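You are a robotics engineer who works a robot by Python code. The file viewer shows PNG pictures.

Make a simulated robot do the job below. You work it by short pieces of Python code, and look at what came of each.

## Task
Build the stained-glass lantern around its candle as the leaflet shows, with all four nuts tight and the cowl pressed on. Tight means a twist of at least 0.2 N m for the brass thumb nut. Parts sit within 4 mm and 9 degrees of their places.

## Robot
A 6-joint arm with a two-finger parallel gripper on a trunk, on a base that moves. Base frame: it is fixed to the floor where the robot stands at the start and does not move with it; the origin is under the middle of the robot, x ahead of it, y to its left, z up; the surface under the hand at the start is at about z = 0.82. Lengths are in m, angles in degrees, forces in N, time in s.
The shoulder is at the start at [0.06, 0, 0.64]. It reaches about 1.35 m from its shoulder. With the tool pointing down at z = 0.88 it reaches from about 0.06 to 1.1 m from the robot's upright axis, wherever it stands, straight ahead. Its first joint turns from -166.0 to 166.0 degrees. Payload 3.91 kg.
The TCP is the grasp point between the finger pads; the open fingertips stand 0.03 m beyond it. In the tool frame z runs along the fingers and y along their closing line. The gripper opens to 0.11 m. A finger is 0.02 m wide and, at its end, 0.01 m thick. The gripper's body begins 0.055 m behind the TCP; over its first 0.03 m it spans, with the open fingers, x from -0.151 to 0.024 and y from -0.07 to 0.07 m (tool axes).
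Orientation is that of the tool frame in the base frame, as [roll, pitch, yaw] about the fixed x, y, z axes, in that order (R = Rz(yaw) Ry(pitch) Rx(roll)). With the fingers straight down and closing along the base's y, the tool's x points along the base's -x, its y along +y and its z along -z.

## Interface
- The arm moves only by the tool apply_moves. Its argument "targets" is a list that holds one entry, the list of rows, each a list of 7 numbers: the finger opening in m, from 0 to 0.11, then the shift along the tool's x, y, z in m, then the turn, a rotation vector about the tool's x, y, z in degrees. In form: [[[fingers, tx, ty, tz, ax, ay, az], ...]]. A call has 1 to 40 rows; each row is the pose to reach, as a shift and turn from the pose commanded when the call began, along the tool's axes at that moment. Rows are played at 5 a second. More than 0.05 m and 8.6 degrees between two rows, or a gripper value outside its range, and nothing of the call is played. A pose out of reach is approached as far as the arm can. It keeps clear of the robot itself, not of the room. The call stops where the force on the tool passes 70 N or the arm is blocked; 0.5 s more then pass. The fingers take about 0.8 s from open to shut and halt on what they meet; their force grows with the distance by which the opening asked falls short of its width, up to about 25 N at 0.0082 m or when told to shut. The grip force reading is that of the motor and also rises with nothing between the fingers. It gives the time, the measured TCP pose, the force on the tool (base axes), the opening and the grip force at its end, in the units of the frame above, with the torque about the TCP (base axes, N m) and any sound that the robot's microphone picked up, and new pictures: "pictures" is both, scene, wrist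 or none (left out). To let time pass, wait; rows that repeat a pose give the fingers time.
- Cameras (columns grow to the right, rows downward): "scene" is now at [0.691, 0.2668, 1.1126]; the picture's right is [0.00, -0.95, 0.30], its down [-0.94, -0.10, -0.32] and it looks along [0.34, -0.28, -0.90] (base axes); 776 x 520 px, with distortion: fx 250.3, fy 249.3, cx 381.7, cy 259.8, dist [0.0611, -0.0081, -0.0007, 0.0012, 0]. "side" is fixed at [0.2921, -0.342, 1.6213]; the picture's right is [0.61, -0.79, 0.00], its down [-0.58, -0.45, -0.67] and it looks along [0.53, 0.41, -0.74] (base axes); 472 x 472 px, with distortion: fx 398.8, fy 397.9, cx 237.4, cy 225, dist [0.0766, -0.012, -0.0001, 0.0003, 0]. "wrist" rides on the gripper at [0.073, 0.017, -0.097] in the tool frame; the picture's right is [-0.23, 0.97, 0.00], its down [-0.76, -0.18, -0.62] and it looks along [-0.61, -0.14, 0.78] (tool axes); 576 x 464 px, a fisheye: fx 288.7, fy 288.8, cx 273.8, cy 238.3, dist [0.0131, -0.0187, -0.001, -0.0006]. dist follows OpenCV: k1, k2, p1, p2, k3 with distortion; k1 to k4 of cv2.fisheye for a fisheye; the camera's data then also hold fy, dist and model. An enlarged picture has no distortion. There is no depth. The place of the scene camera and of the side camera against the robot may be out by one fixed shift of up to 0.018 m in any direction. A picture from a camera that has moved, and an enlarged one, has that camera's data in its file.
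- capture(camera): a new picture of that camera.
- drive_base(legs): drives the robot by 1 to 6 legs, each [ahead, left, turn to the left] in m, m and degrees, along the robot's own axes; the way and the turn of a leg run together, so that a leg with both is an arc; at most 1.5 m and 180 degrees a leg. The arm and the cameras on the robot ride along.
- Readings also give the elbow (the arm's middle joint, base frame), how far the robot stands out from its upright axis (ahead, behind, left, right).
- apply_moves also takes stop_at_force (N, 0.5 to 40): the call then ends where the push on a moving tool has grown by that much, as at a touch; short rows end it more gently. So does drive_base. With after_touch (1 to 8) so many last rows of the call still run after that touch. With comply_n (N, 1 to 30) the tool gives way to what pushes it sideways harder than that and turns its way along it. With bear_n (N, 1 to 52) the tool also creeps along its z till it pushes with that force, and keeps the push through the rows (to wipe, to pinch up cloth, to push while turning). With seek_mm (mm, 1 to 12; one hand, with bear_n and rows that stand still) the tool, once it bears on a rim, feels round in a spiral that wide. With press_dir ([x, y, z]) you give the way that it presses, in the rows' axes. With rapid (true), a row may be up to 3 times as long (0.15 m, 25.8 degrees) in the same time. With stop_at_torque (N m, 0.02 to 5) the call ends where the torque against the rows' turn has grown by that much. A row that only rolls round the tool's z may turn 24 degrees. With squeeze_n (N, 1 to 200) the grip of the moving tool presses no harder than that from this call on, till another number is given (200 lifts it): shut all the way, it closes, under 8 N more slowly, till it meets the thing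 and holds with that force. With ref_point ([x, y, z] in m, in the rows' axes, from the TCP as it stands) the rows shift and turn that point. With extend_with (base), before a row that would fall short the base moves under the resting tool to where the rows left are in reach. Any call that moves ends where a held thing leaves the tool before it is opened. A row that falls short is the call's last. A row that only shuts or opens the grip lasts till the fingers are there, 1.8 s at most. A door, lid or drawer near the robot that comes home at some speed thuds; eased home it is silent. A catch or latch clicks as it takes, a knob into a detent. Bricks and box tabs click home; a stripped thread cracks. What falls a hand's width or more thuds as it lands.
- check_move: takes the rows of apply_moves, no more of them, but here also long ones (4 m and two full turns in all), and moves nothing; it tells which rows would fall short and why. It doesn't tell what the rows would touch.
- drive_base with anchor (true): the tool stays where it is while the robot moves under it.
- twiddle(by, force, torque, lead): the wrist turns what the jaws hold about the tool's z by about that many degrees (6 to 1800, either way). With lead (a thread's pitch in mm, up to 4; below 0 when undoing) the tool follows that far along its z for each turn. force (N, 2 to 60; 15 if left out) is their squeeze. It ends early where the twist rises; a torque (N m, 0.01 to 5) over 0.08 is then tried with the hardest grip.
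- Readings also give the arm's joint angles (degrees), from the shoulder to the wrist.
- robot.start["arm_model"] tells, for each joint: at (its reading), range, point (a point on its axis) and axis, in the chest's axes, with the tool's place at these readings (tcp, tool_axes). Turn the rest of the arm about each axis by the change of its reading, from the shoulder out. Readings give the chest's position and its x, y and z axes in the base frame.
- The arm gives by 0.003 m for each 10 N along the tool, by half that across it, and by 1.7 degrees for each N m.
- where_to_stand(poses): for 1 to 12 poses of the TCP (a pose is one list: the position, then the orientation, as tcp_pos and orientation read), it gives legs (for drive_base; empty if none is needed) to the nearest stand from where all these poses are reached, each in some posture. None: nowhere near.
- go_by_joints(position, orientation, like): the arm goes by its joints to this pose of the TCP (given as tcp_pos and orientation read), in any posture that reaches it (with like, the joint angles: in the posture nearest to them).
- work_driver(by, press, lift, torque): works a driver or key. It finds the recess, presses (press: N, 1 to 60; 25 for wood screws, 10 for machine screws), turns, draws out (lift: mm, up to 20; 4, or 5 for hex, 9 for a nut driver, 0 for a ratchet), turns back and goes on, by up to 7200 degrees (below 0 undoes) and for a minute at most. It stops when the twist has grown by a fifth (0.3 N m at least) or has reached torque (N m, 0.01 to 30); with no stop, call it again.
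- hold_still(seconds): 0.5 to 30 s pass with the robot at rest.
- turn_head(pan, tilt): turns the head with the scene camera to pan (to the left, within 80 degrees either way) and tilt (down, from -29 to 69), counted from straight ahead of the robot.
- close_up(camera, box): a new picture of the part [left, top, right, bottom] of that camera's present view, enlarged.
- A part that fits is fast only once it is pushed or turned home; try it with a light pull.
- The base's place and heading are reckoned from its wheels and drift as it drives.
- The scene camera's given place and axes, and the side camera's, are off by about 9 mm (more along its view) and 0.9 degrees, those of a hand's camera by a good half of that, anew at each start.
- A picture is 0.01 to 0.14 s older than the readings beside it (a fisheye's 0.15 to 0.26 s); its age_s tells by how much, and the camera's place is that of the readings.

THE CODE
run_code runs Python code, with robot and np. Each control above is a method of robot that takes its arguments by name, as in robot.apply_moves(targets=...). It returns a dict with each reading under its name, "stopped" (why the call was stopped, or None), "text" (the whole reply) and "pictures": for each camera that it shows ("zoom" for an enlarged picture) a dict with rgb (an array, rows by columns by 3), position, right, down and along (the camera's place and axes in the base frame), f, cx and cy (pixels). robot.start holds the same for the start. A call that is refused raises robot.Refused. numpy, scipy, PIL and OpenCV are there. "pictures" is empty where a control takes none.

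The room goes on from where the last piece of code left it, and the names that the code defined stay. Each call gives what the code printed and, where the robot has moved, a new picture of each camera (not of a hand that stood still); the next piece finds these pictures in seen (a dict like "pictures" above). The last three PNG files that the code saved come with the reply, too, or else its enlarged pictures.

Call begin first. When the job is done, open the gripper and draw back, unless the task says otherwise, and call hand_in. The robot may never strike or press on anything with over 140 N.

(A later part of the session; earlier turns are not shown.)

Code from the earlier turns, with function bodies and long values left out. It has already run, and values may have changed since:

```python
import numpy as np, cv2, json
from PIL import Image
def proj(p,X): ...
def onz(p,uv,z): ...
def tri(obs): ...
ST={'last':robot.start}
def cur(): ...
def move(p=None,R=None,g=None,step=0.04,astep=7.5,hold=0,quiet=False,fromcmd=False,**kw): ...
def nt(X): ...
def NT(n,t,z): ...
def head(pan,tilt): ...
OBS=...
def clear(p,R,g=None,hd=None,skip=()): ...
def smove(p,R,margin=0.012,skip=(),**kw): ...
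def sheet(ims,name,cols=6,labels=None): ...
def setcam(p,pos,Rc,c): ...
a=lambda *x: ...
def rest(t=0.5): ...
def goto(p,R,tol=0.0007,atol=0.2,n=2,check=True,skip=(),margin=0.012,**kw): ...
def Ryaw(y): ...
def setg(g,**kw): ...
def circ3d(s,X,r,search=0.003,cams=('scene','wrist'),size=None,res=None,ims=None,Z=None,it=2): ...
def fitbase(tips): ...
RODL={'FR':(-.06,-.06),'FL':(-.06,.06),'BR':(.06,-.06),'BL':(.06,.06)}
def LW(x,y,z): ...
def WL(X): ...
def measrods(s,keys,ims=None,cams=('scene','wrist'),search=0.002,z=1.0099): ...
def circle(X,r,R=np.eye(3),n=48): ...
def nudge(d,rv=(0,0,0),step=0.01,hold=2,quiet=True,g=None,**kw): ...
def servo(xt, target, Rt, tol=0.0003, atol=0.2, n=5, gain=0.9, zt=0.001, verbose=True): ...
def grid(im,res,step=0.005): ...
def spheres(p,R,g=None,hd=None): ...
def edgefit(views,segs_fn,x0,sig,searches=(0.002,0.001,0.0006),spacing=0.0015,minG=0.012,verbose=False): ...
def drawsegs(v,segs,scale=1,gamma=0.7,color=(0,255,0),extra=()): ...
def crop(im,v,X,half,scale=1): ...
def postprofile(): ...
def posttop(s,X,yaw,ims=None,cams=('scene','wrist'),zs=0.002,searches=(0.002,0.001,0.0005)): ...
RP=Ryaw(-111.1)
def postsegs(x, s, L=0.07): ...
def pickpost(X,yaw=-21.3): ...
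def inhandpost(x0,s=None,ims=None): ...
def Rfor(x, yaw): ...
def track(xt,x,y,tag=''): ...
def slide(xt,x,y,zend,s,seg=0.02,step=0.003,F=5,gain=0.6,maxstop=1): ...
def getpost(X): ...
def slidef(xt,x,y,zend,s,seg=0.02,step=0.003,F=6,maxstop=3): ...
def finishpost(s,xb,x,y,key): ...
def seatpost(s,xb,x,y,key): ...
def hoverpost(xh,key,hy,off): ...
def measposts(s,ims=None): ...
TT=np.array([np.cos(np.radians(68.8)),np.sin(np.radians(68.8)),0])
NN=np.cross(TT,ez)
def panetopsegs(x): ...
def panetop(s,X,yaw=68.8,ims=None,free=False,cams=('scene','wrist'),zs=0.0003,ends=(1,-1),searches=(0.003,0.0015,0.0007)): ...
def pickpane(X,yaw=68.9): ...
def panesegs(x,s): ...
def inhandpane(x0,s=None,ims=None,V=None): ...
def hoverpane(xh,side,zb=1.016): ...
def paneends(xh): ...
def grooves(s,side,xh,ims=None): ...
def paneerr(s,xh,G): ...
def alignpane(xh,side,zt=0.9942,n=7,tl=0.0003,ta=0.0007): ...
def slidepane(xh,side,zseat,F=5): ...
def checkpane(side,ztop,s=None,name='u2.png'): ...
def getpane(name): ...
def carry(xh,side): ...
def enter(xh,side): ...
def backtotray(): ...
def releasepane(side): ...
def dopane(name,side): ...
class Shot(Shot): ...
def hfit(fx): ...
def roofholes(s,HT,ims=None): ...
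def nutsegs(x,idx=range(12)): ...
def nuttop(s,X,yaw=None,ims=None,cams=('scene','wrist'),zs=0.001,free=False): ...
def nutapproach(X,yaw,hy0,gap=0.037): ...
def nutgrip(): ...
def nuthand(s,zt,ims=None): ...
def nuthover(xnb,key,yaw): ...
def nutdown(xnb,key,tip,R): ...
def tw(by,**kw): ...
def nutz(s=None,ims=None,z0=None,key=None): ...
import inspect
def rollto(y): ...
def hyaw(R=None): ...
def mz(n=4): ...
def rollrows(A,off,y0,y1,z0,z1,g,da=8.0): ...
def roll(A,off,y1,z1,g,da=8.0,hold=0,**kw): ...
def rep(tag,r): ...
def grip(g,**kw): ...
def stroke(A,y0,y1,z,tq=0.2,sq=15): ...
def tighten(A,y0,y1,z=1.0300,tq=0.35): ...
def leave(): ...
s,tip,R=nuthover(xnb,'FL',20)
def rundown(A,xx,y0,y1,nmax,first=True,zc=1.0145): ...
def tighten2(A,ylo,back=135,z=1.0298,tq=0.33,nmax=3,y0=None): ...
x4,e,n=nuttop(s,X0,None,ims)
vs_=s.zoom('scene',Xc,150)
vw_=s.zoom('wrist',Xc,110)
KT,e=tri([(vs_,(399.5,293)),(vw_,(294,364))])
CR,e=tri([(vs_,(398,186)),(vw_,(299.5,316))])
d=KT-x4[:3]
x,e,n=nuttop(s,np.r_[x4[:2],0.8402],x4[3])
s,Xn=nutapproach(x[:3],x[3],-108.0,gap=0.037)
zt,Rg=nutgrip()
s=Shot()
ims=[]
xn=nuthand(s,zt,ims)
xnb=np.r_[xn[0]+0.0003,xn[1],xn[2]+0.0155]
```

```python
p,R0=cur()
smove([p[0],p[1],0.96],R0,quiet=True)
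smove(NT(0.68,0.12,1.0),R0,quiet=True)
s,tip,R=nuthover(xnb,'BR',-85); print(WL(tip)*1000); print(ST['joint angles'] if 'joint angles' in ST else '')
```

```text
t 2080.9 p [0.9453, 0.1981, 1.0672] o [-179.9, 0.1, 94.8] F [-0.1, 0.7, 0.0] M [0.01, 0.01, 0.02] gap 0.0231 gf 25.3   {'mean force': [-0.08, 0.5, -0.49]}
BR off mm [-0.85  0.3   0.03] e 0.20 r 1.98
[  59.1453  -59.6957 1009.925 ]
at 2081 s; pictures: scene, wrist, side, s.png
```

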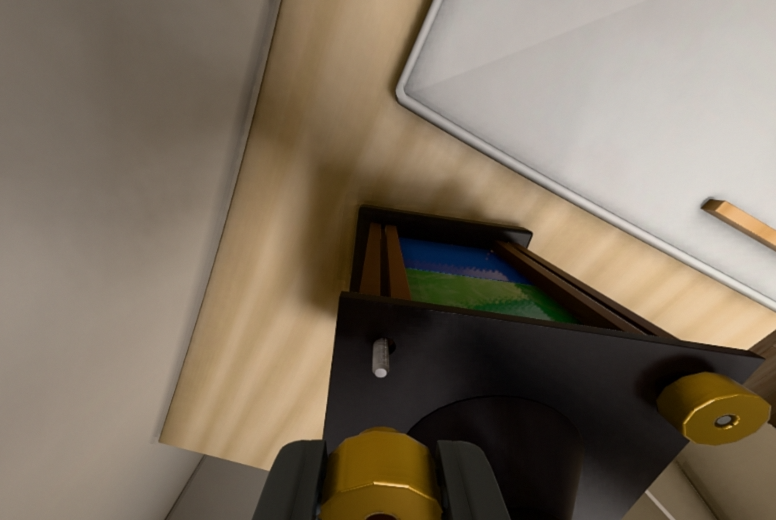

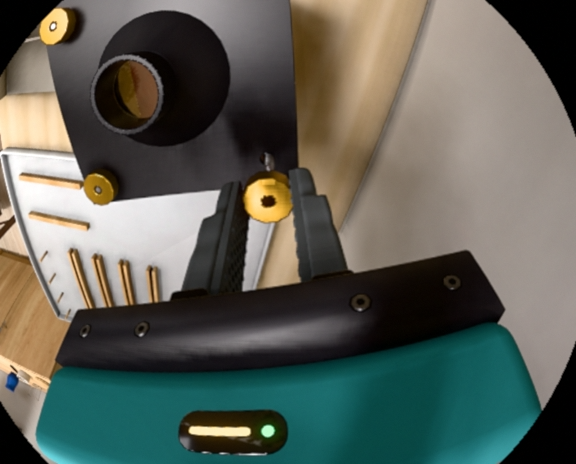

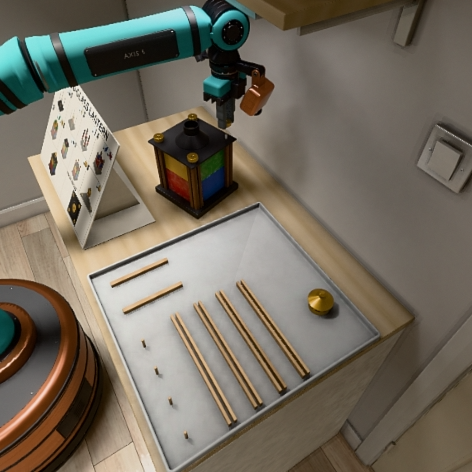

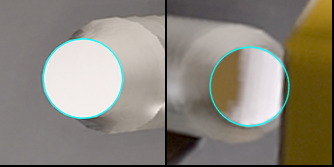

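```python
tip2=2*LW(0.0593,-0.0598,1.01)-LW(*RODL['BR'],1.01)
s,b,x,y=nutdown(xnb,'BR',tip2,R); print(b); ims=[]; X,xx,s=nutz(None,ims,s.world([0,0,xn[2]])[2]); sheet(ims,'s.png'); print(rest(0.5)['text'])
```

```text
servo [ 0.43  0.25 -1.75] [ 0.05 -0.1   0.17]
  servo [-0.19  0.1  -1.07] [ 0.08 -0.11  0.21]
  servo [ 0.06 -0.25  0.42] [ 0.06 -0.11  0.2 ]
t 2089.7 p [0.9456, 0.1985, 1.044] o [-179.9, 0.1, 94.8] F [-0.4, 0.2, -0.4] M [-0.01, 0.0, 0.0] gap 0.0231 gf 24.9 STOP: stopped in row 13: the force on the tool changed by as much as was asked; the commanded pose now lies on the row's line, as far along as the tool got {}
 part at (0.08, 0.27) z 1.0077 o [-179.89    0.06   94.82] F [-0.02, -0.08, -0.33] M [0.04, -0.02, 0.01]
[ 0.0594 -0.0595  1.0077]
nut in hand [-0.2716 -0.2745 20.0356] [8.0322 0.0122] 0.033489191039391866 71 57
   nut top at [  59.42  -59.94 1023.24]
clock: 2091.3
tcp_pos: [0.9455, 0.1985, 1.0441]
orientation: [-179.9, 0.1, 94.8]
wrist_force: [0.3, 0.0, -0.3]
mean force: [-0.32, -0.05, -0.31]
moment: [0.03, -0.01, 0.01]
finger_gap: 0.0231
grasp_force: 24.5
joint angles: [6.5, 17.2, 0.0, 71.4, 0.0, 91.2, 55.9]
elbow: [0.4621, 0.4675, 1.1941]
robot x, y, heading: [0.2165, 0.5983, -22.8]
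stands out: [0.909, 0.305, 0.305, 0.305]
chest position: [0.2757, 0.5738, 0.6388]
chest axes: [[0.922, -0.3872, -0.0045], [0.3872, 0.922, 0.0004], [0.004, -0.0021, 1.0]]
head pan, tilt: [-0.1, 22.0]
at 2091 s; pictures: scene, wrist, side, s.png
```

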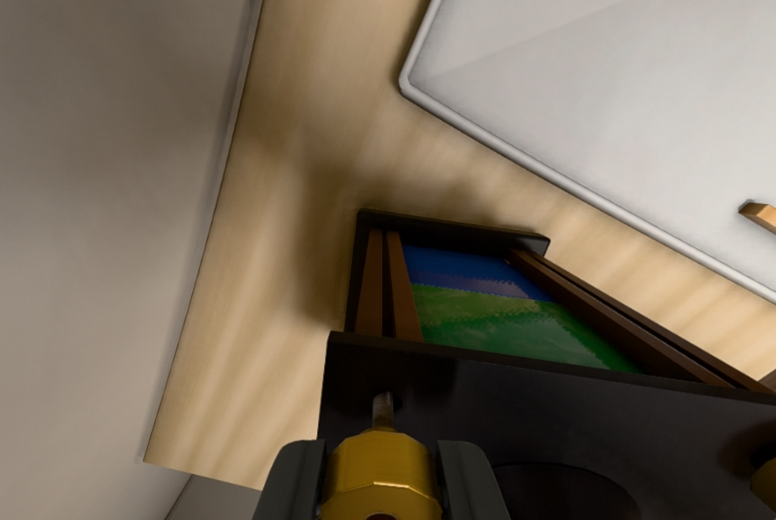

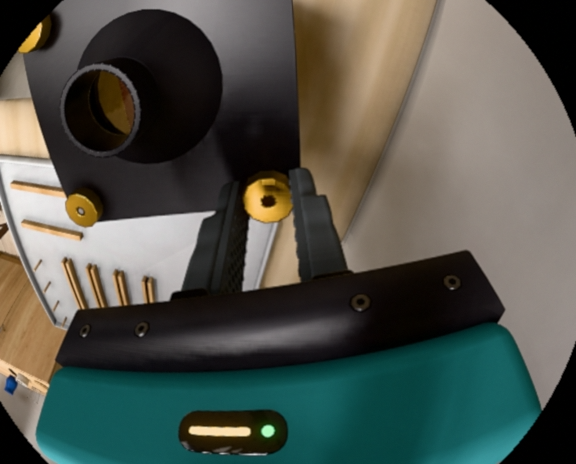

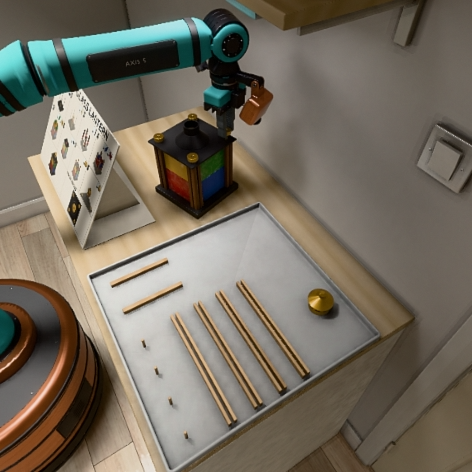

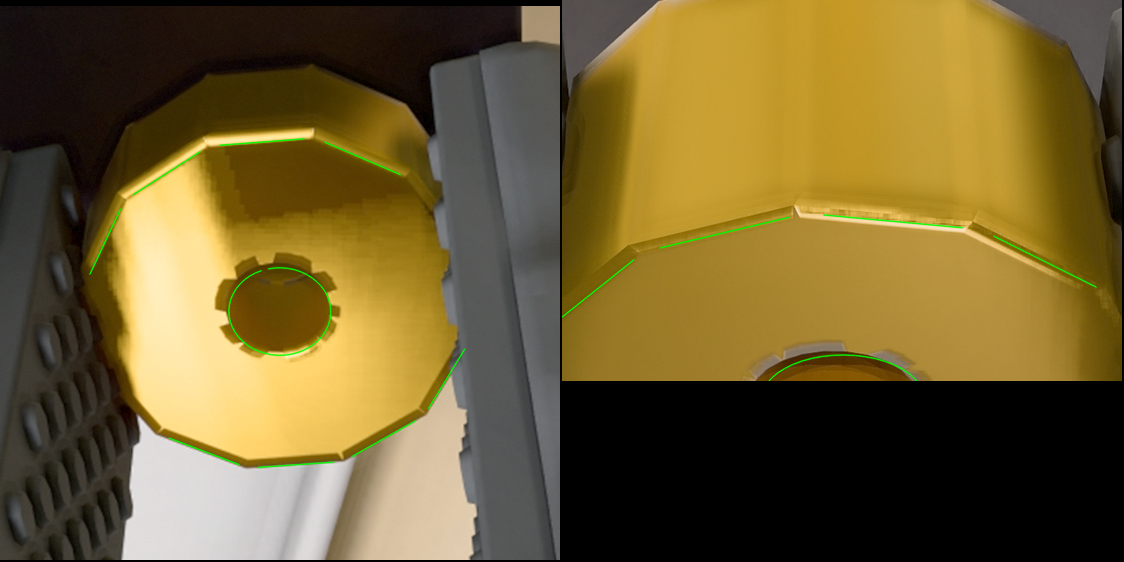

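```python
for i in range(3):
    r=nudge([0,0,-0.003],step=0.0005,stop_at_force=3.5,quiet=True); rep('down',r); s,b=track(xnb,x,y)
    if r['stopped']: break
```

```text
down yaw -85.3 at [  61.2  -59.5 1041.1] F [-3.7, -0.5, 0.1] M [-0.04, 0.12, 0.0] gap 0.0231  []
 part at (0.75, 0.20) z 1.0052 o [-179.55   -0.01   94.76] F [-3.35, -0.15, 0.79] M [0.0, 0.11, 0.02]
  down yaw -85.3 at [  59.4  -60.  1038.3] F [-2.4, -0.3, 0.1] M [-0.01, 0.12, -0.03] gap 0.0231  []
 part at (0.04, 0.07) z 1.0025 o [-179.58   -0.06   94.75] F [-2.96, 0.02, -0.16] M [0.0, 0.08, 0.02]
  down yaw -85.2 at [  59.8  -59.6 1034.6] F [1.1, -0.9, -1.4] M [-0.02, 0.0, -0.02] gap 0.0231 stopped in row 6: the force on the tool changed by as much as was asked; the commanded pose now lies on the row's line, as far along as the tool got []
 part at (0.02, -0.02) z 0.9994 o [-179.71   -0.     94.8 ] F [0.6, -1.5, -1.52] M [0.0, -0.01, 0.02]
at 2098 s; pictures: scene, wrist, side
```

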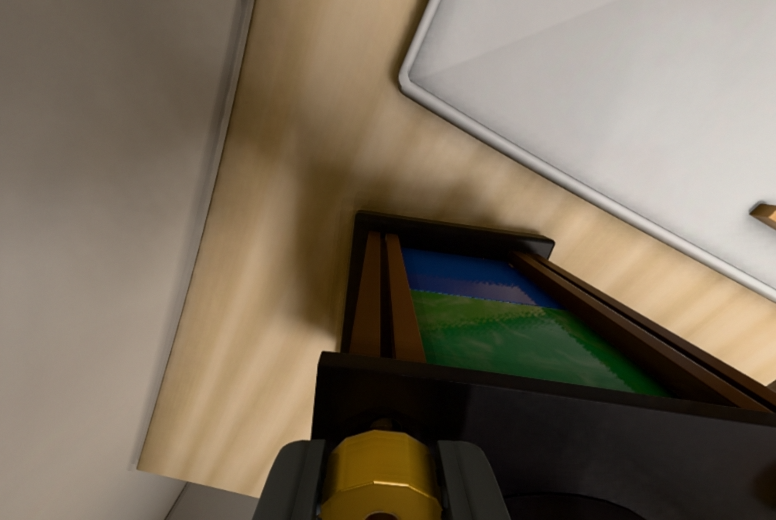

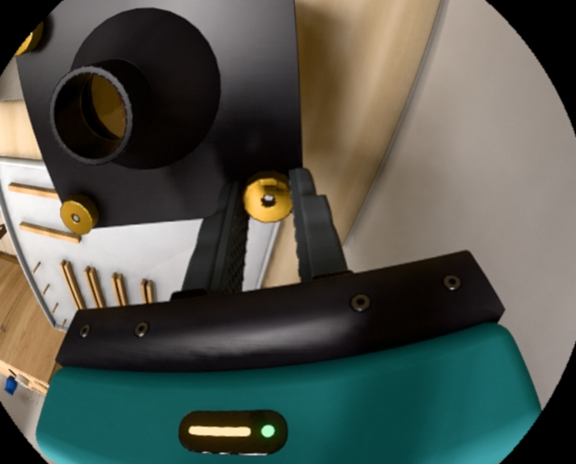

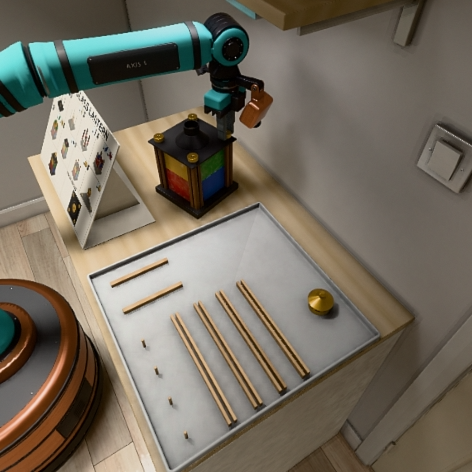

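```python
X,xx,s=nutz(None,None,1.0147)
A=LW(0.0593,-0.0598,0)
zc,r=rundown(A,xx,-85,-175,8)
```

```text
nut in hand [-0.2447 -0.3411 20.1091] [8.021  0.0122] 0.056915985934628904 78 57
   nut top at [  59.35  -60.16 1014.82]
  first yaw -174.6 at [  60.1  -59.9 1034.4] F [-2.9, 0.2, 0.9] M [-0.02, -0.02, 0.01] gap 0.0231  []
nut in hand [ 0.0559 -0.3658 20.2271] [7.4823 0.0126] 0.043086840899617423 76 60
   nut top at [  59.86  -59.69 1014.47]
  back yaw -84.7 at [  59.2  -58.8 1032.7] F [0.7, 0.2, 0.5] M [-0.02, -0.01, 0.02] gap 0.0354  []
  turn yaw -175.0 at [  60.7  -59.4 1033.1] F [3.8, 3.2, -2.2] M [0.02, -0.01, 0.02] gap 0.0233  []
nut in hand [-0.1285 -0.284  18.0604] [7.7483 0.0125] 0.04053207429202554 59 43
   nut top at [  60.27  -59.57 1014.92]
  back yaw -84.9 at [  58.8  -59.7 1034.1] F [0.0, 0.4, 0.4] M [-0.03, 0.01, 0.01] gap 0.0345  []
  turn yaw -175.1 at [  58.2  -60.1 1032.9] F [2.9, 0.3, -2.5] M [-0.05, -0.03, 0.03] gap 0.0235  []
nut in hand [ 1.0838 -0.5156 18.6206] [7.6707 0.0122] 0.04095936094287518 54 43
   nut top at [  59.04  -59.69 1013.81]
  back yaw -84.9 at [  59.6  -60.  1034. ] F [-0.9, -0.1, -0.8] M [-0.03, -0.02, -0.01] gap 0.0345  []
  turn yaw -174.9 at [  60.6  -61.1 1033.9] F [5.8, -1.2, 0.6] M [-0.12, -0.2, 0.02] gap 0.0235  []
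nut in hand [-0.7124 -0.3521 19.4284] [6.8458 0.0126] 0.044174396585770416 76 55
   nut top at [  59.83  -60.19 1014.06]
  back yaw -84.9 at [  60.   -58.8 1032.6] F [-0.4, 0.5, -0.6] M [0.04, -0.02, -0.01] gap 0.0346  []
  turn yaw -175.0 at [  58.9  -59.9 1032.5] F [5.5, 0.2, 1.4] M [-0.05, -0.06, -0.03] gap 0.0234  []
nut in hand [ 0.5858 -0.2467 17.7414] [7.6735 0.0125] 0.04289538326707682 60 42
   nut top at [  59.97  -59.77 1014.26]
  back yaw -85.0 at [  59.4  -59.6 1033.2] F [-0.6, -0.2, 1.2] M [0.0, -0.03, 0.01] gap 0.0344  []
  turn yaw -175.1 at [  60.   -61.8 1033.2] F [5.1, 2.7, -0.1] M [0.01, -0.07, -0.01] gap 0.0234  []
nut in hand [-0.2654 -0.3593 19.3918] [7.8438 0.0126] 0.03671467362504753 74 52
   nut top at [  59.81  -60.48 1013.52]
  back yaw -84.3 at [  58.7  -59.5 1033.5] F [-0.3, 0.4, -0.6] M [0.0, 0.02, 0.03] gap 0.0345  []
  turn yaw -174.8 at [  60.6  -61.6 1031.6] F [-2.2, 0.4, 1.1] M [-0.01, -0.01, 0.02] gap 0.0233  []
nut in hand [ 0.2883 -0.2203 17.9477] [7.7159 0.0125] 0.044991438730223016 60 42
   nut top at [  60.38  -60.37 1013.82]
  back yaw -85.2 at [  60.8  -59.  1032. ] F [0.1, -0.2, -0.8] M [0.02, 0.0, -0.02] gap 0.0346  []
  turn yaw -175.1 at [  59.6  -59.7 1032. ] F [1.5, -0.2, 0.5] M [-0.02, -0.05, 0.02] gap 0.0237  []
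nut in hand [ 0.6616 -0.2122 18.3667] [7.4492 0.0125] 0.027481934152747793 59 43
   nut top at [  60.33  -59.72 1013.69]
  back yaw -85.0 at [  59.4  -61.2 1032.2] F [-0.3, -0.5, 0.2] M [-0.03, -0.05, -0.02] gap 0.0344  []
  turn yaw -174.7 at [  59.3  -60.9 1031.8] F [2.0, 0.1, -0.4] M [-0.01, -0.01, 0.01] gap 0.0237  []
nut in hand [ 1.5238 -0.1972 18.9935] [5.8482 0.0124] 0.05631074350814204 59 42
   nut top at [  60.64  -60.17 1013.4 ]
at 2186 s; pictures: scene, wrist, side, 3526_zoom.png, 3536_zoom.png, 3537_zoom.png
```

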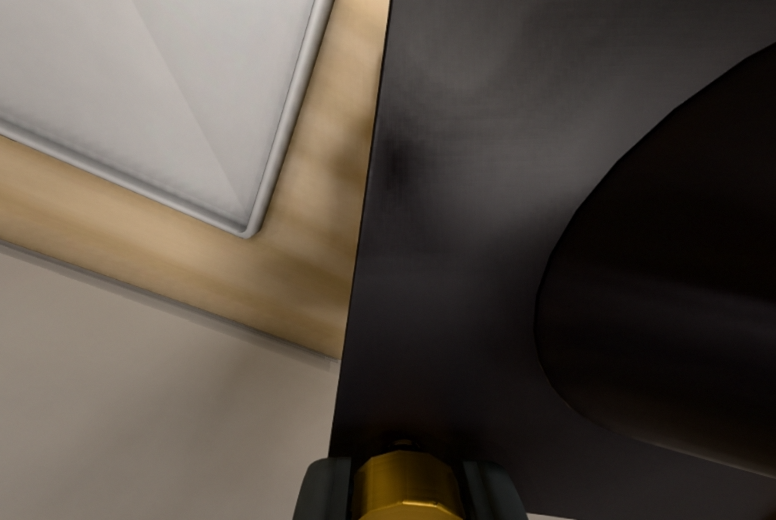

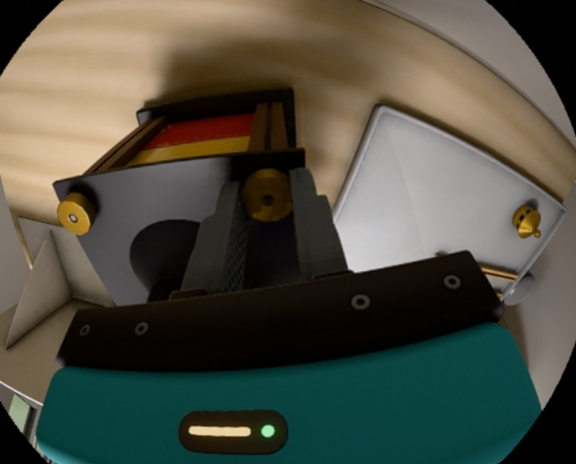

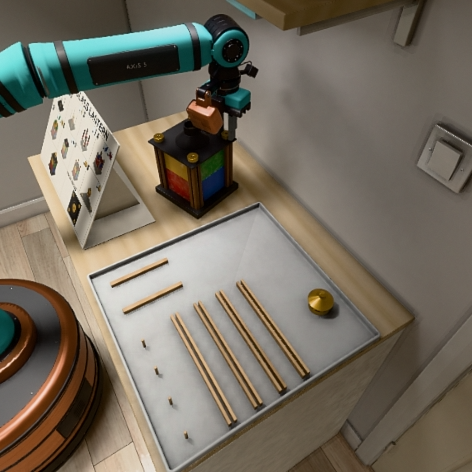

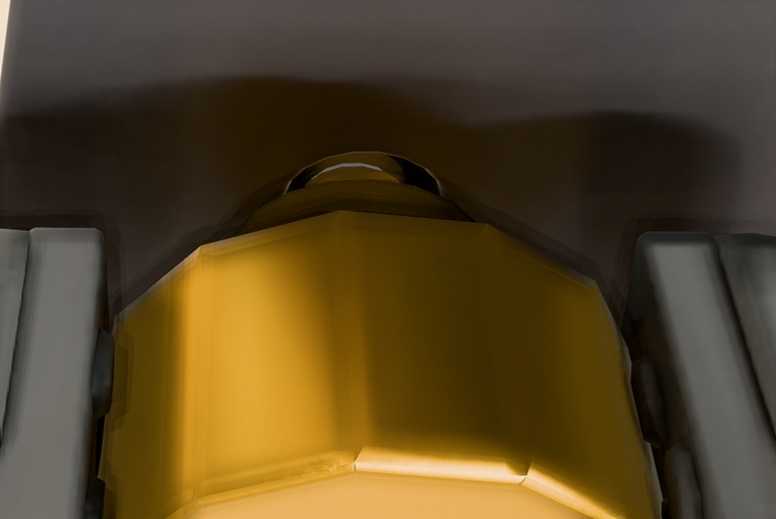

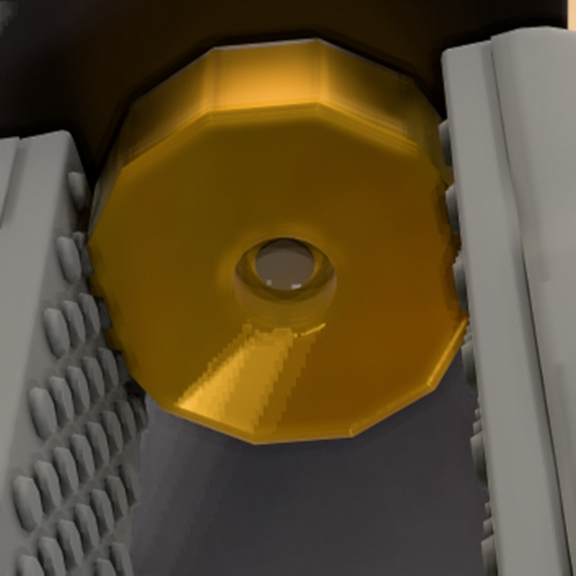

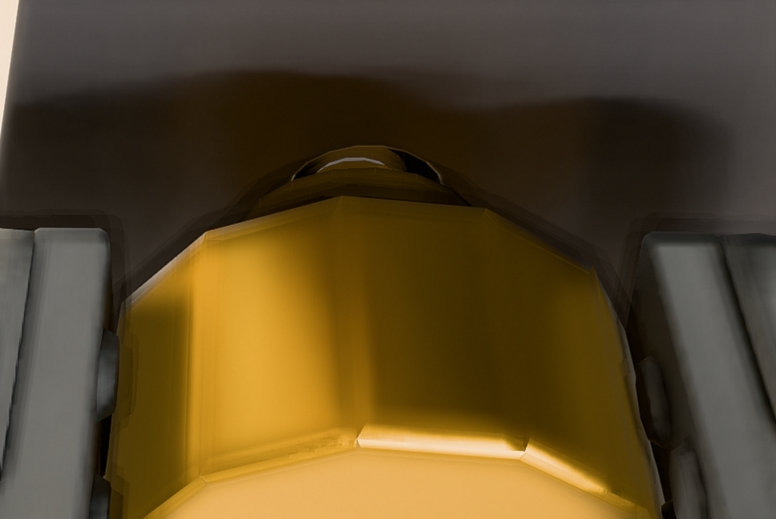

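```python
A=LW(0.0597,-0.0599,0)
zc,r=rundown(A,xx,-85,-175,12,first=False,zc=1.0129)
```

```text
back yaw -85.3 at [  61.   -59.4 1032.6] F [0.2, -0.1, -0.3] M [0.03, 0.0, 0.02] gap 0.0346  []
  turn yaw -174.9 at [  59.6  -60.2 1030.7] F [0.5, -3.3, -2.1] M [-0.06, -0.07, 0.05] gap 0.0233  []
nut in hand [ 0.8516 -0.1487 18.4692] [6.564  0.0125] 0.03961028927470574 58 43
   nut top at [  60.42  -59.94 1012.96]
  back yaw -85.0 at [  59.7  -60.  1032.3] F [-0.4, 0.2, 0.5] M [0.02, 0.01, 0.04] gap 0.0345  []
  turn yaw -174.9 at [  59.7  -60.2 1031.6] F [2.4, -0.4, 1.0] M [-0.02, -0.04, 0.01] gap 0.0238  []
nut in hand [ 0.6445 -0.2014 18.7656] [6.1739 0.0125] 0.05215189972985302 58 42
   nut top at [  60.34  -59.99 1012.92]
  back yaw -85.0 at [  60.3  -60.  1032.5] F [0.0, 0.1, 0.0] M [0.04, -0.02, -0.01] gap 0.0345  []
  turn yaw -175.2 at [  59.   -60.4 1031.7] F [-2.6, -0.1, 2.7] M [-0.04, -0.02, 0.02] gap 0.0236  []
nut in hand [ 0.6919 -0.3284 20.0313] [5.9765 0.0126] 0.035902871551456335 75 57
   nut top at [  59.65  -59.97 1011.79]
  back yaw -85.0 at [  59.4  -59.7 1031.5] F [-0.1, 0.2, 0.4] M [0.0, 0.02, -0.02] gap 0.0344  []
  turn yaw -174.8 at [  59.7  -59.4 1032.3] F [3.3, 0.5, 3.0] M [-0.03, 0.01, 0.02] gap 0.0235  []
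nut in hand [-0.0047 -0.3419 20.1969] [6.5115 0.0126] 0.03709706212458454 77 58
   nut top at [  59.78  -59.64 1011.71]
  back yaw -84.9 at [  58.4  -59.5 1030.1] F [-0.4, -0.1, 0.8] M [0.01, 0.0, -0.04] gap 0.0344  []
  turn yaw -174.7 at [  60.2  -60.7 1031. ] F [7.2, -3.5, -2.8] M [-0.1, -0.16, 0.01] gap 0.0235  []
nut in hand [-0.3918 -0.2032 18.2014] [7.3538 0.0125] 0.022963212388052733 57 43
   nut top at [  59.99  -60.17 1012.24]
  back yaw -85.1 at [  59.5  -59.5 1031.2] F [0.4, 0.2, 0.3] M [0.02, 0.01, 0.0] gap 0.0344  []
  turn yaw -174.9 at [  59.5  -59.4 1031.1] F [6.5, -0.2, 0.3] M [-0.05, -0.12, 0.03] gap 0.0234  []
nut in hand [ 0.1247 -0.1964 18.4344] [6.2681 0.0125] 0.048492994918616694 59 44
   nut top at [  60.08  -59.76 1012.12]
  back yaw -85.0 at [  60.2  -59.7 1031.6] F [-0.2, 0.1, -0.3] M [-0.01, -0.01, -0.02] gap 0.0343  []
  turn yaw -174.9 at [  60.4  -60.3 1031.4] F [5.1, 0.3, 1.9] M [-0.01, -0.1, 0.08] gap 0.0235  []
nut in hand [-0.6147 -0.3508 20.0467] [6.1727 0.0126] 0.04743304090011679 75 57
   nut top at [  59.79  -59.96 1010.99]
  back yaw -85.0 at [  59.6  -60.6 1030.9] F [0.2, 0.3, -0.2] M [-0.01, -0.01, 0.0] gap 0.0343  []
  turn yaw -133.5 at [  59.5  -60.2 1030.4] F [-0.9, -0.2, 1.7] M [0.04, 0.02, -0.09] gap 0.0235 stopped in row 8: the torque grew by the amount asked; the commanded pose is now the measured one []
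nut in hand [-0.0676 -0.337  18.6716] [8.3666 0.0123] 0.05850278077506245 69 46
   nut top at [  59.13  -60.23 1010.96]
at 2269 s; pictures: scene, wrist, side, 3612_zoom.png, 3622_zoom.png, 3623_zoom.png
```

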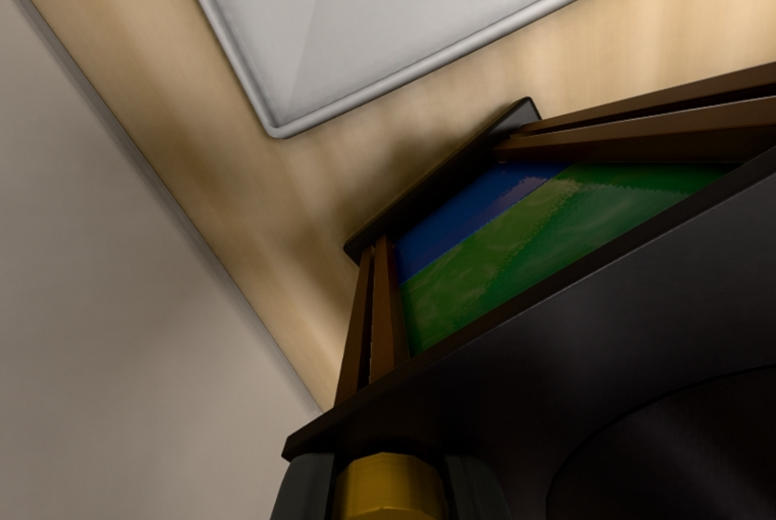

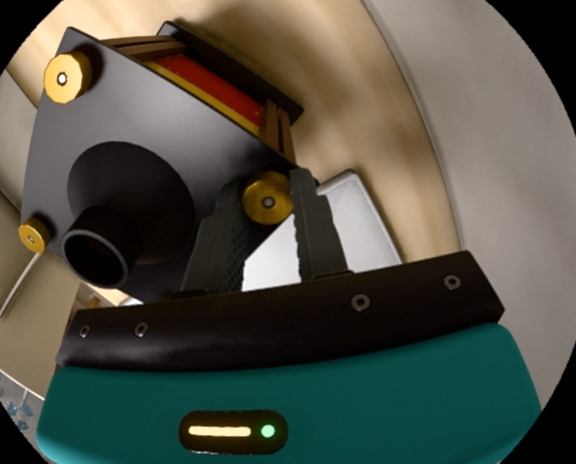

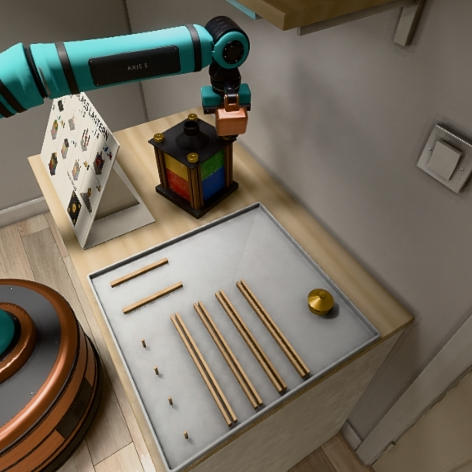

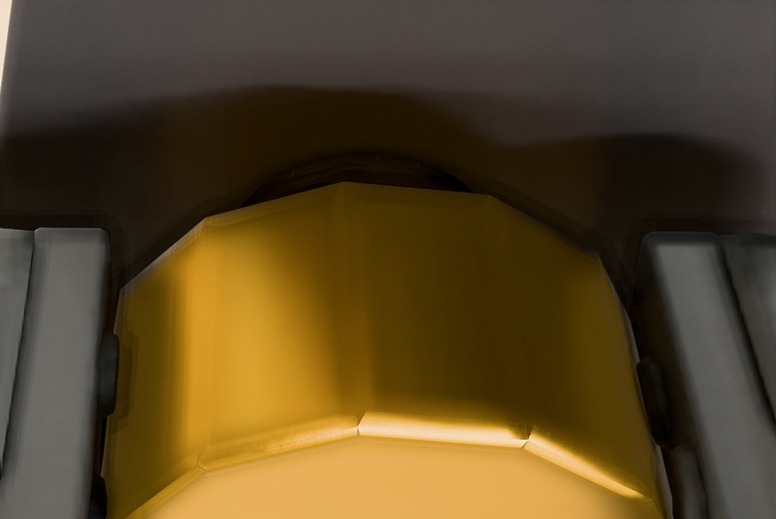

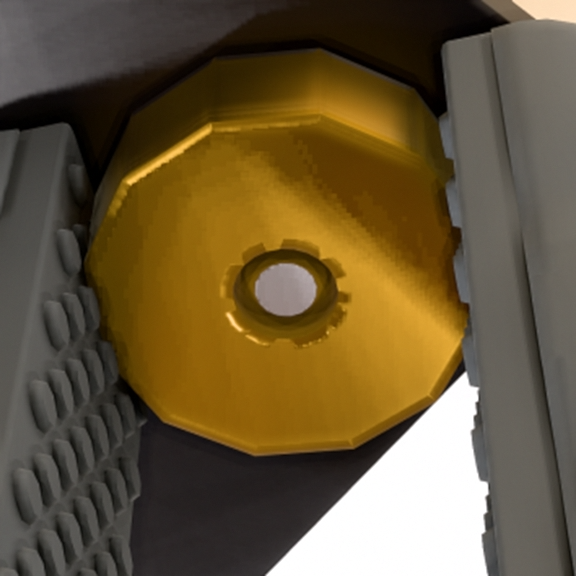

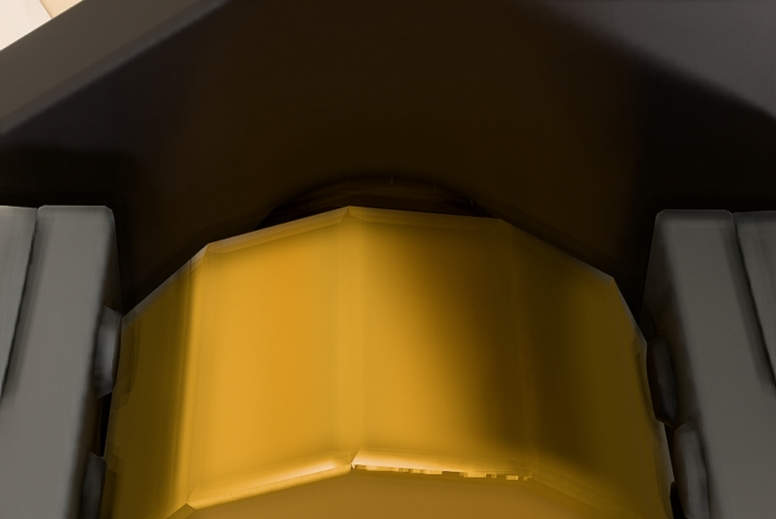

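```python
src=inspect.getsource(tighten2).replace("'head pan, tilt')]","'head pan, tilt') and not l.startswith('joints allow')]")
exec(src)
H=tighten2(LW(0.0594,-0.0601,0),-176,back=90,y0=hyaw()+45,nmax=4)
```

```text
nut in hand [-0.1218 -0.3184 18.4041] [22.305   0.0122] 0.035942189585479144 70 60
   nut top at [  59.6   -60.55 1010.71]
  torques [0.06, 0.15, 0.16, 0.15, 0.19, 0.2, 0.16, 0.19, 0.18, 0.19, 0.2, 0.2, 0.24, 0.24, 0.22, 0.2, 0.22, 0.19, 0.24, 0.26, 0.25, 0.31, 0.28, 0.29, 0.26, 0.23, 0.31, 0.28, 0.31] 
  gaps [23.3, 23.3, 23.3, 23.3, 23.3, 23.3, 23.3, 23.3, 23.3, 23.3, 23.3, 23.3, 23.3, 23.3, 23.3, 23.3, 23.3, 23.3, 23.3, 23.3, 23.3, 23.3, 23.3, 23.3, 23.4, 23.4, 23.4, 23.4, 23.4] F [6.6, -5.4, -1.2]
nut in hand [ 0.3729 -0.2095 17.8748] [-8.7884  0.0126] 0.052507660008924775 58 42
   nut top at [  60.25  -60.08 1011.19]
  hand turned 87.1, slip 1.1
nut in hand [ 0.6115 -0.3591 19.1414] [-9.4795  0.0122] 0.05229004881458059 77 57
   nut top at [  59.05  -60.74 1010.89]
  torques [0.32, 0.31, 0.3, 0.33, 0.28, 0.28, 0.28, 0.23, 0.23, 0.22, 0.22, 0.16, 0.16, 0.14, 0.1, 0.07, 0.05, -0.05, -0.07, 0.05, 0.25, 0.32, 0.41, 0.35] 
  gaps [23.6, 23.6, 23.6, 23.6, 23.8, 24.1, 24.1, 24.3, 24.7, 24.8, 24.8, 24.9, 24.9, 24.9, 24.8, 24.7, 24.5, 23.9, 23.6, 23.6, 23.6, 23.7, 23.7, 23.8] F [-1.2, -0.3, 0.7]
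nut in hand [ 0.5197 -0.3311 18.3654] [4.6134 0.0125] 0.04343103901357163 59 46
   nut top at [  59.65  -59.59 1010.96]
  hand turned 72.0, slip -14.1
at 2331 s; pictures: scene, wrist, side, 3678_zoom.png, 3706_zoom.png, 3707_zoom.png
```

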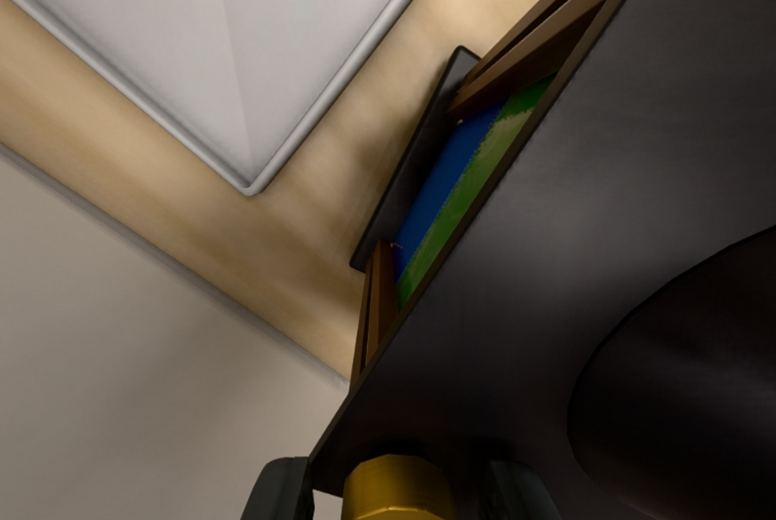

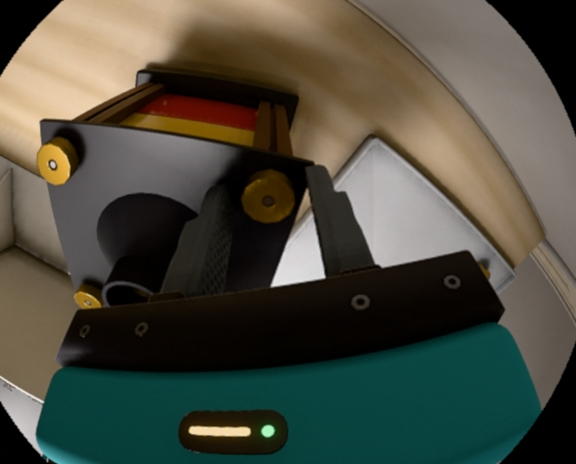

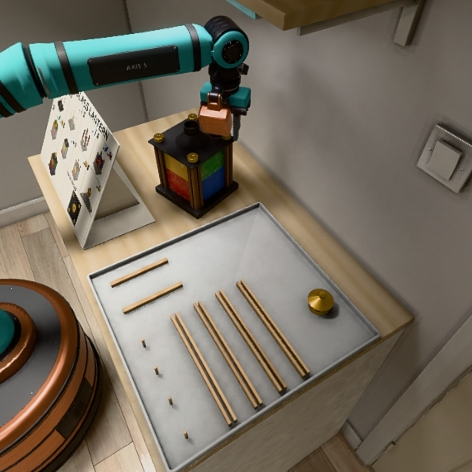

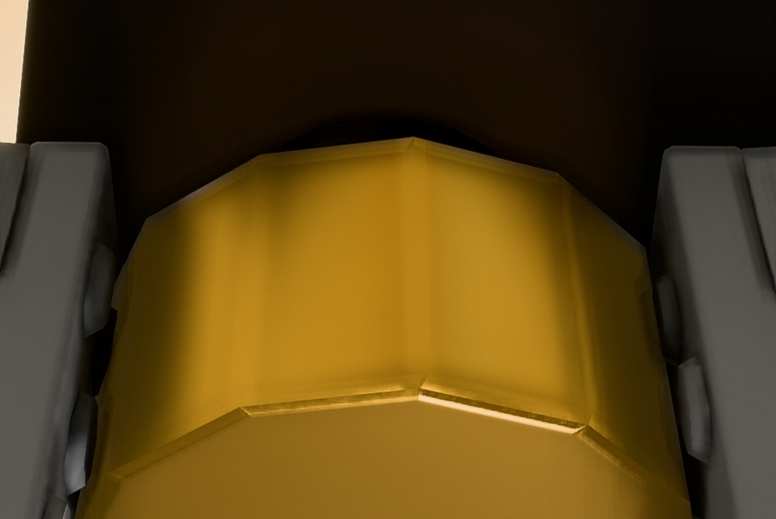

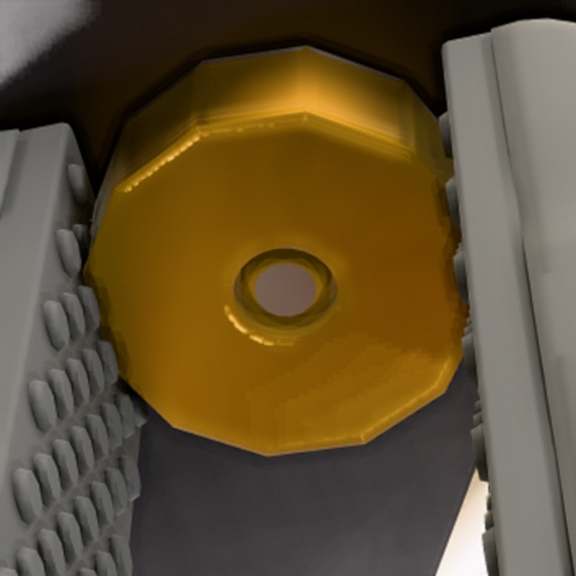

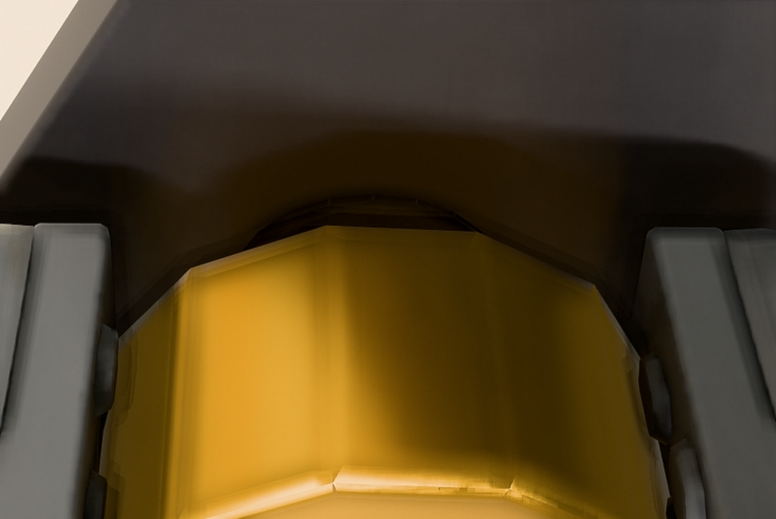

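```python
def tonut(key,y,dx=(0,0)):
    nudge([0,0,0.03],step=0.006,stop_at_force=4)
    p,R=cur(); move([p[0],p[1],1.095],R,step=0.02,quiet=True)
    P=LW(RODL[key][0]+dx[0],RODL[key][1]+dx[1],1.095)
    smove(P,R,quiet=True,step=0.03); smove(P,Ryaw(y),quiet=True)
    goto(np.r_[P[:2],1.055],Ryaw(y),n=1,margin=0.005)
    s=Shot(); ims=[]; x,e,n=nuttop(s,np.r_[P[:2],1.0105],None,ims,cams=('wrist','scene')); print(WL(x[:3])*1000,e,n); sheet(ims,'s.png')
    assert np.linalg.norm(x[:2]-P[:2])<0.002
    r=move(np.r_[x[:2],1.031],Ryaw(y),step=0.004,stop_at_force=3,hold=1); assert not r['stopped']
    return np.r_[x[:2],0]
A=tonut('BL',-72)
H=tighten2(A,-150,back=45,nmax=1)
```

```text
t 2340.0 p [0.9542, 0.3168, 1.0547] o [-179.5, -0.2, 107.8] F [0.0, 1.0, -0.3] M [0.0, -0.01, 0.0] gap 0.0396 gf 0.0   {'mean force': [-0.45, -0.29, -0.14]}
[  60.1264   59.8759 1010.5294] 0.06605083091498033 144
t 2342.3 p [0.9517, 0.3175, 1.0324] o [179.6, 0.2, 108.2] F [0.0, 0.0, 0.1] M [0.0, 0.02, 0.02] gap 0.0396 gf 0.0   {}
nut in hand [-0.7832 -0.4933 18.8714] [4.5736 0.012 ] 0.07558117421165213 78 45
   nut top at [  59.23   60.18 1010.44]
  torques [0.3, 0.29, 0.33, 0.17, 0.25, 0.28, 0.24, 0.15, 0.19, 0.14, 0.17, 0.07, 0.05, 0.04, 0.01, -0.04, -0.11, 0.17, 0.27, 0.35, 0.35, 0.35] 
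  gaps [23.7, 23.7, 23.6, 23.9, 24.2, 24.4, 24.6, 24.7, 24.9, 24.9, 25.1, 24.9, 24.8, 24.4, 24.3, 24.0, 23.3, 23.2, 23.2, 23.3, 23.3, 23.3] F [1.8, -0.7, -0.5]
nut in hand [-0.0201 -0.4687 19.1465] [-10.2515   0.0123] 0.046829179085475556 68 42
   nut top at [  60.59   60.13 1010.41]
  hand turned 65.9, slip 14.8
at 2368 s; pictures: scene, wrist, side, s.png
```

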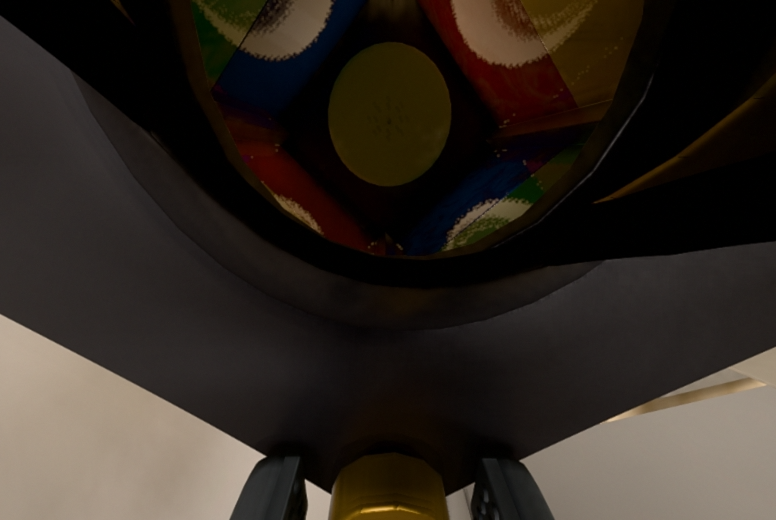

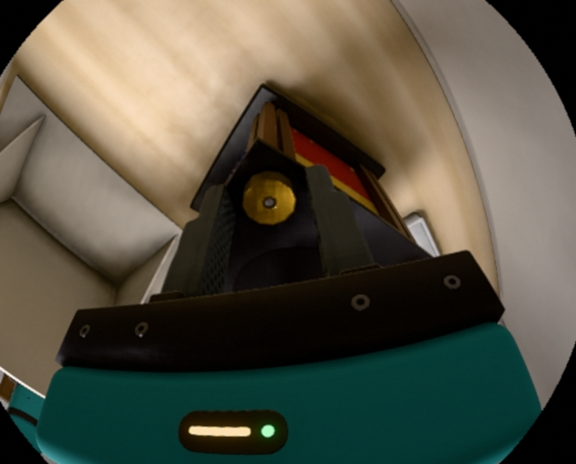

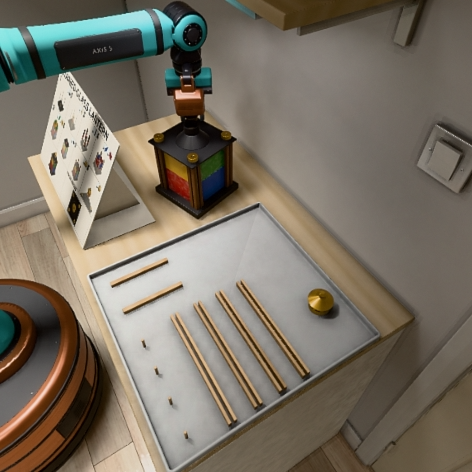

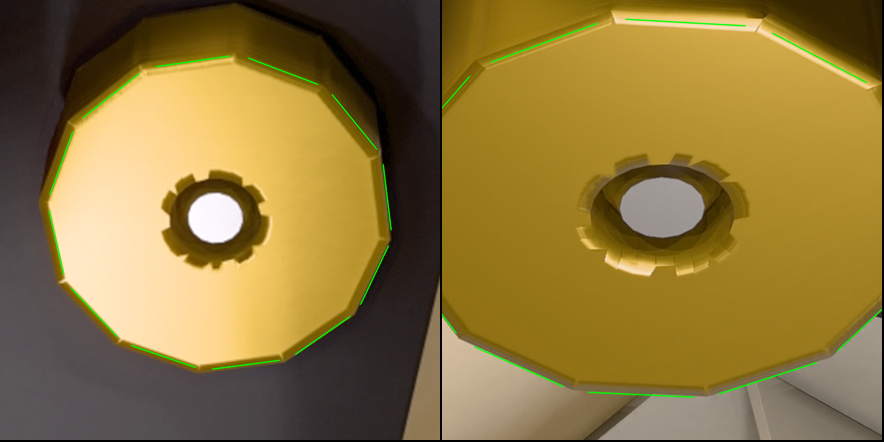

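```python
leave()
smove(NT(0.76,0.30,1.0),RP,g=0.037,quiet=True)
head(0,-20)
P=KT+0.245*TT; P[2]=0.90; print(nt(P),clear(P,RP))
goto(P,RP,n=1)
s=Shot(); print(s.s['position'],proj(s.s,KT-[0,0,0.03]))
v=s.zoom('scene',KT-[0,0,0.028],190); Image.fromarray(v['rgb']).save('a.png')
```

```text
[0.7858 0.3407 0.9   ] [(0.019, 'wcam', 'rods'), (0.048, 'fing', 'table'), (0.056, 'fore', 'leaflet')]
t 2377.9 p [0.8563, 0.0219, 0.8991] o [180.0, -0.2, 69.1] F [1.2, 0.4, -0.6] M [-0.01, 0.01, 0.02] gap 0.0368 gf 0.0   {'mean force': [-0.08, -0.22, -0.12]}
[ 0.803  -0.12    0.9255] [387.4211 102.0876]
at 2378 s; pictures: scene, wrist, side, a.png
```

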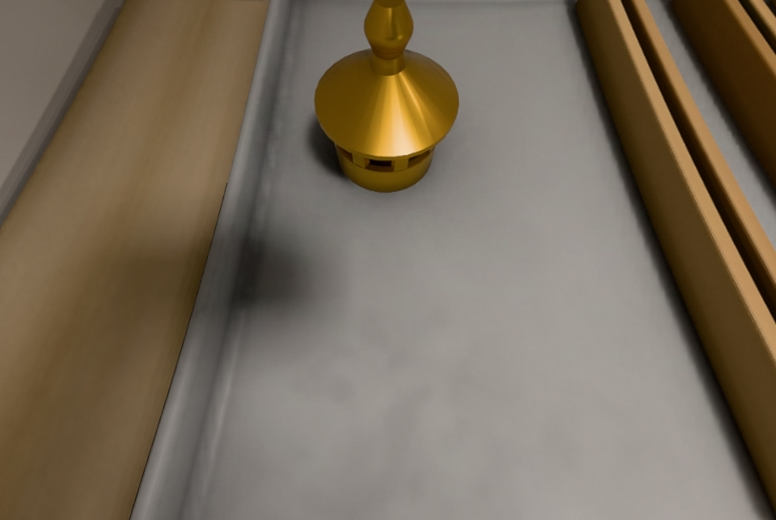

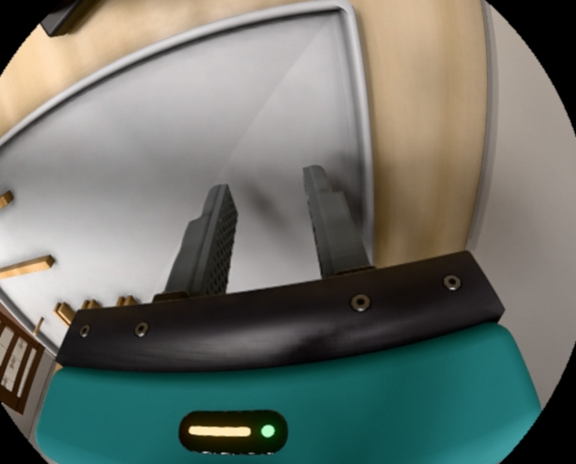

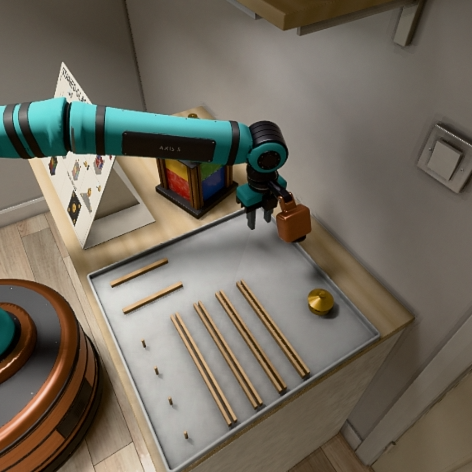

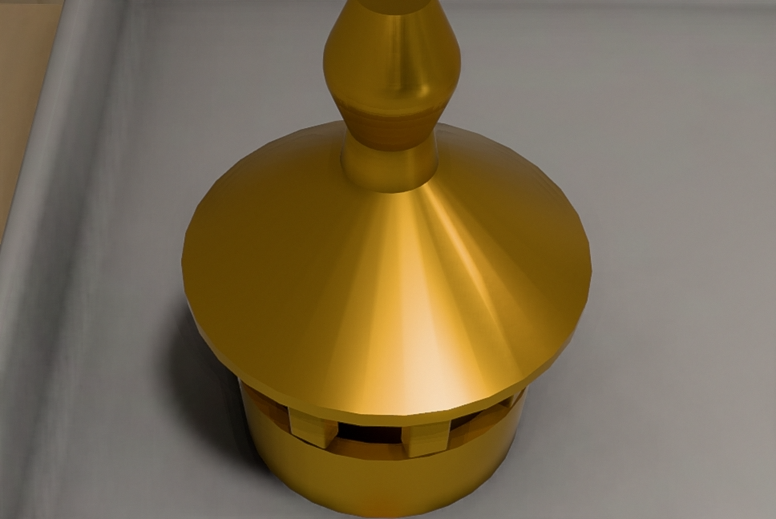

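```python
head(0,-29); rest(0.5); s=Shot()
v=s.zoom('scene',np.r_[KT[:2],0.86],250)
segs=[]
ex_=[circle(np.r_[CR[:2],z],r_,np.eye(3)) for z,r_ in((0.8814,0.004),(0.8485,0.0288),(0.826,0.0235))]
im=drawsegs(v,[],extra=ex_); Image.fromarray(im).save('a.png'); Image.fromarray(v['rgb']).save('b.png'); print(v['position'])
Vs=v
```

```text
[ 0.798  -0.1329  0.9361]
at 2381 s; pictures: scene, wrist, side, a.png, b.png
```

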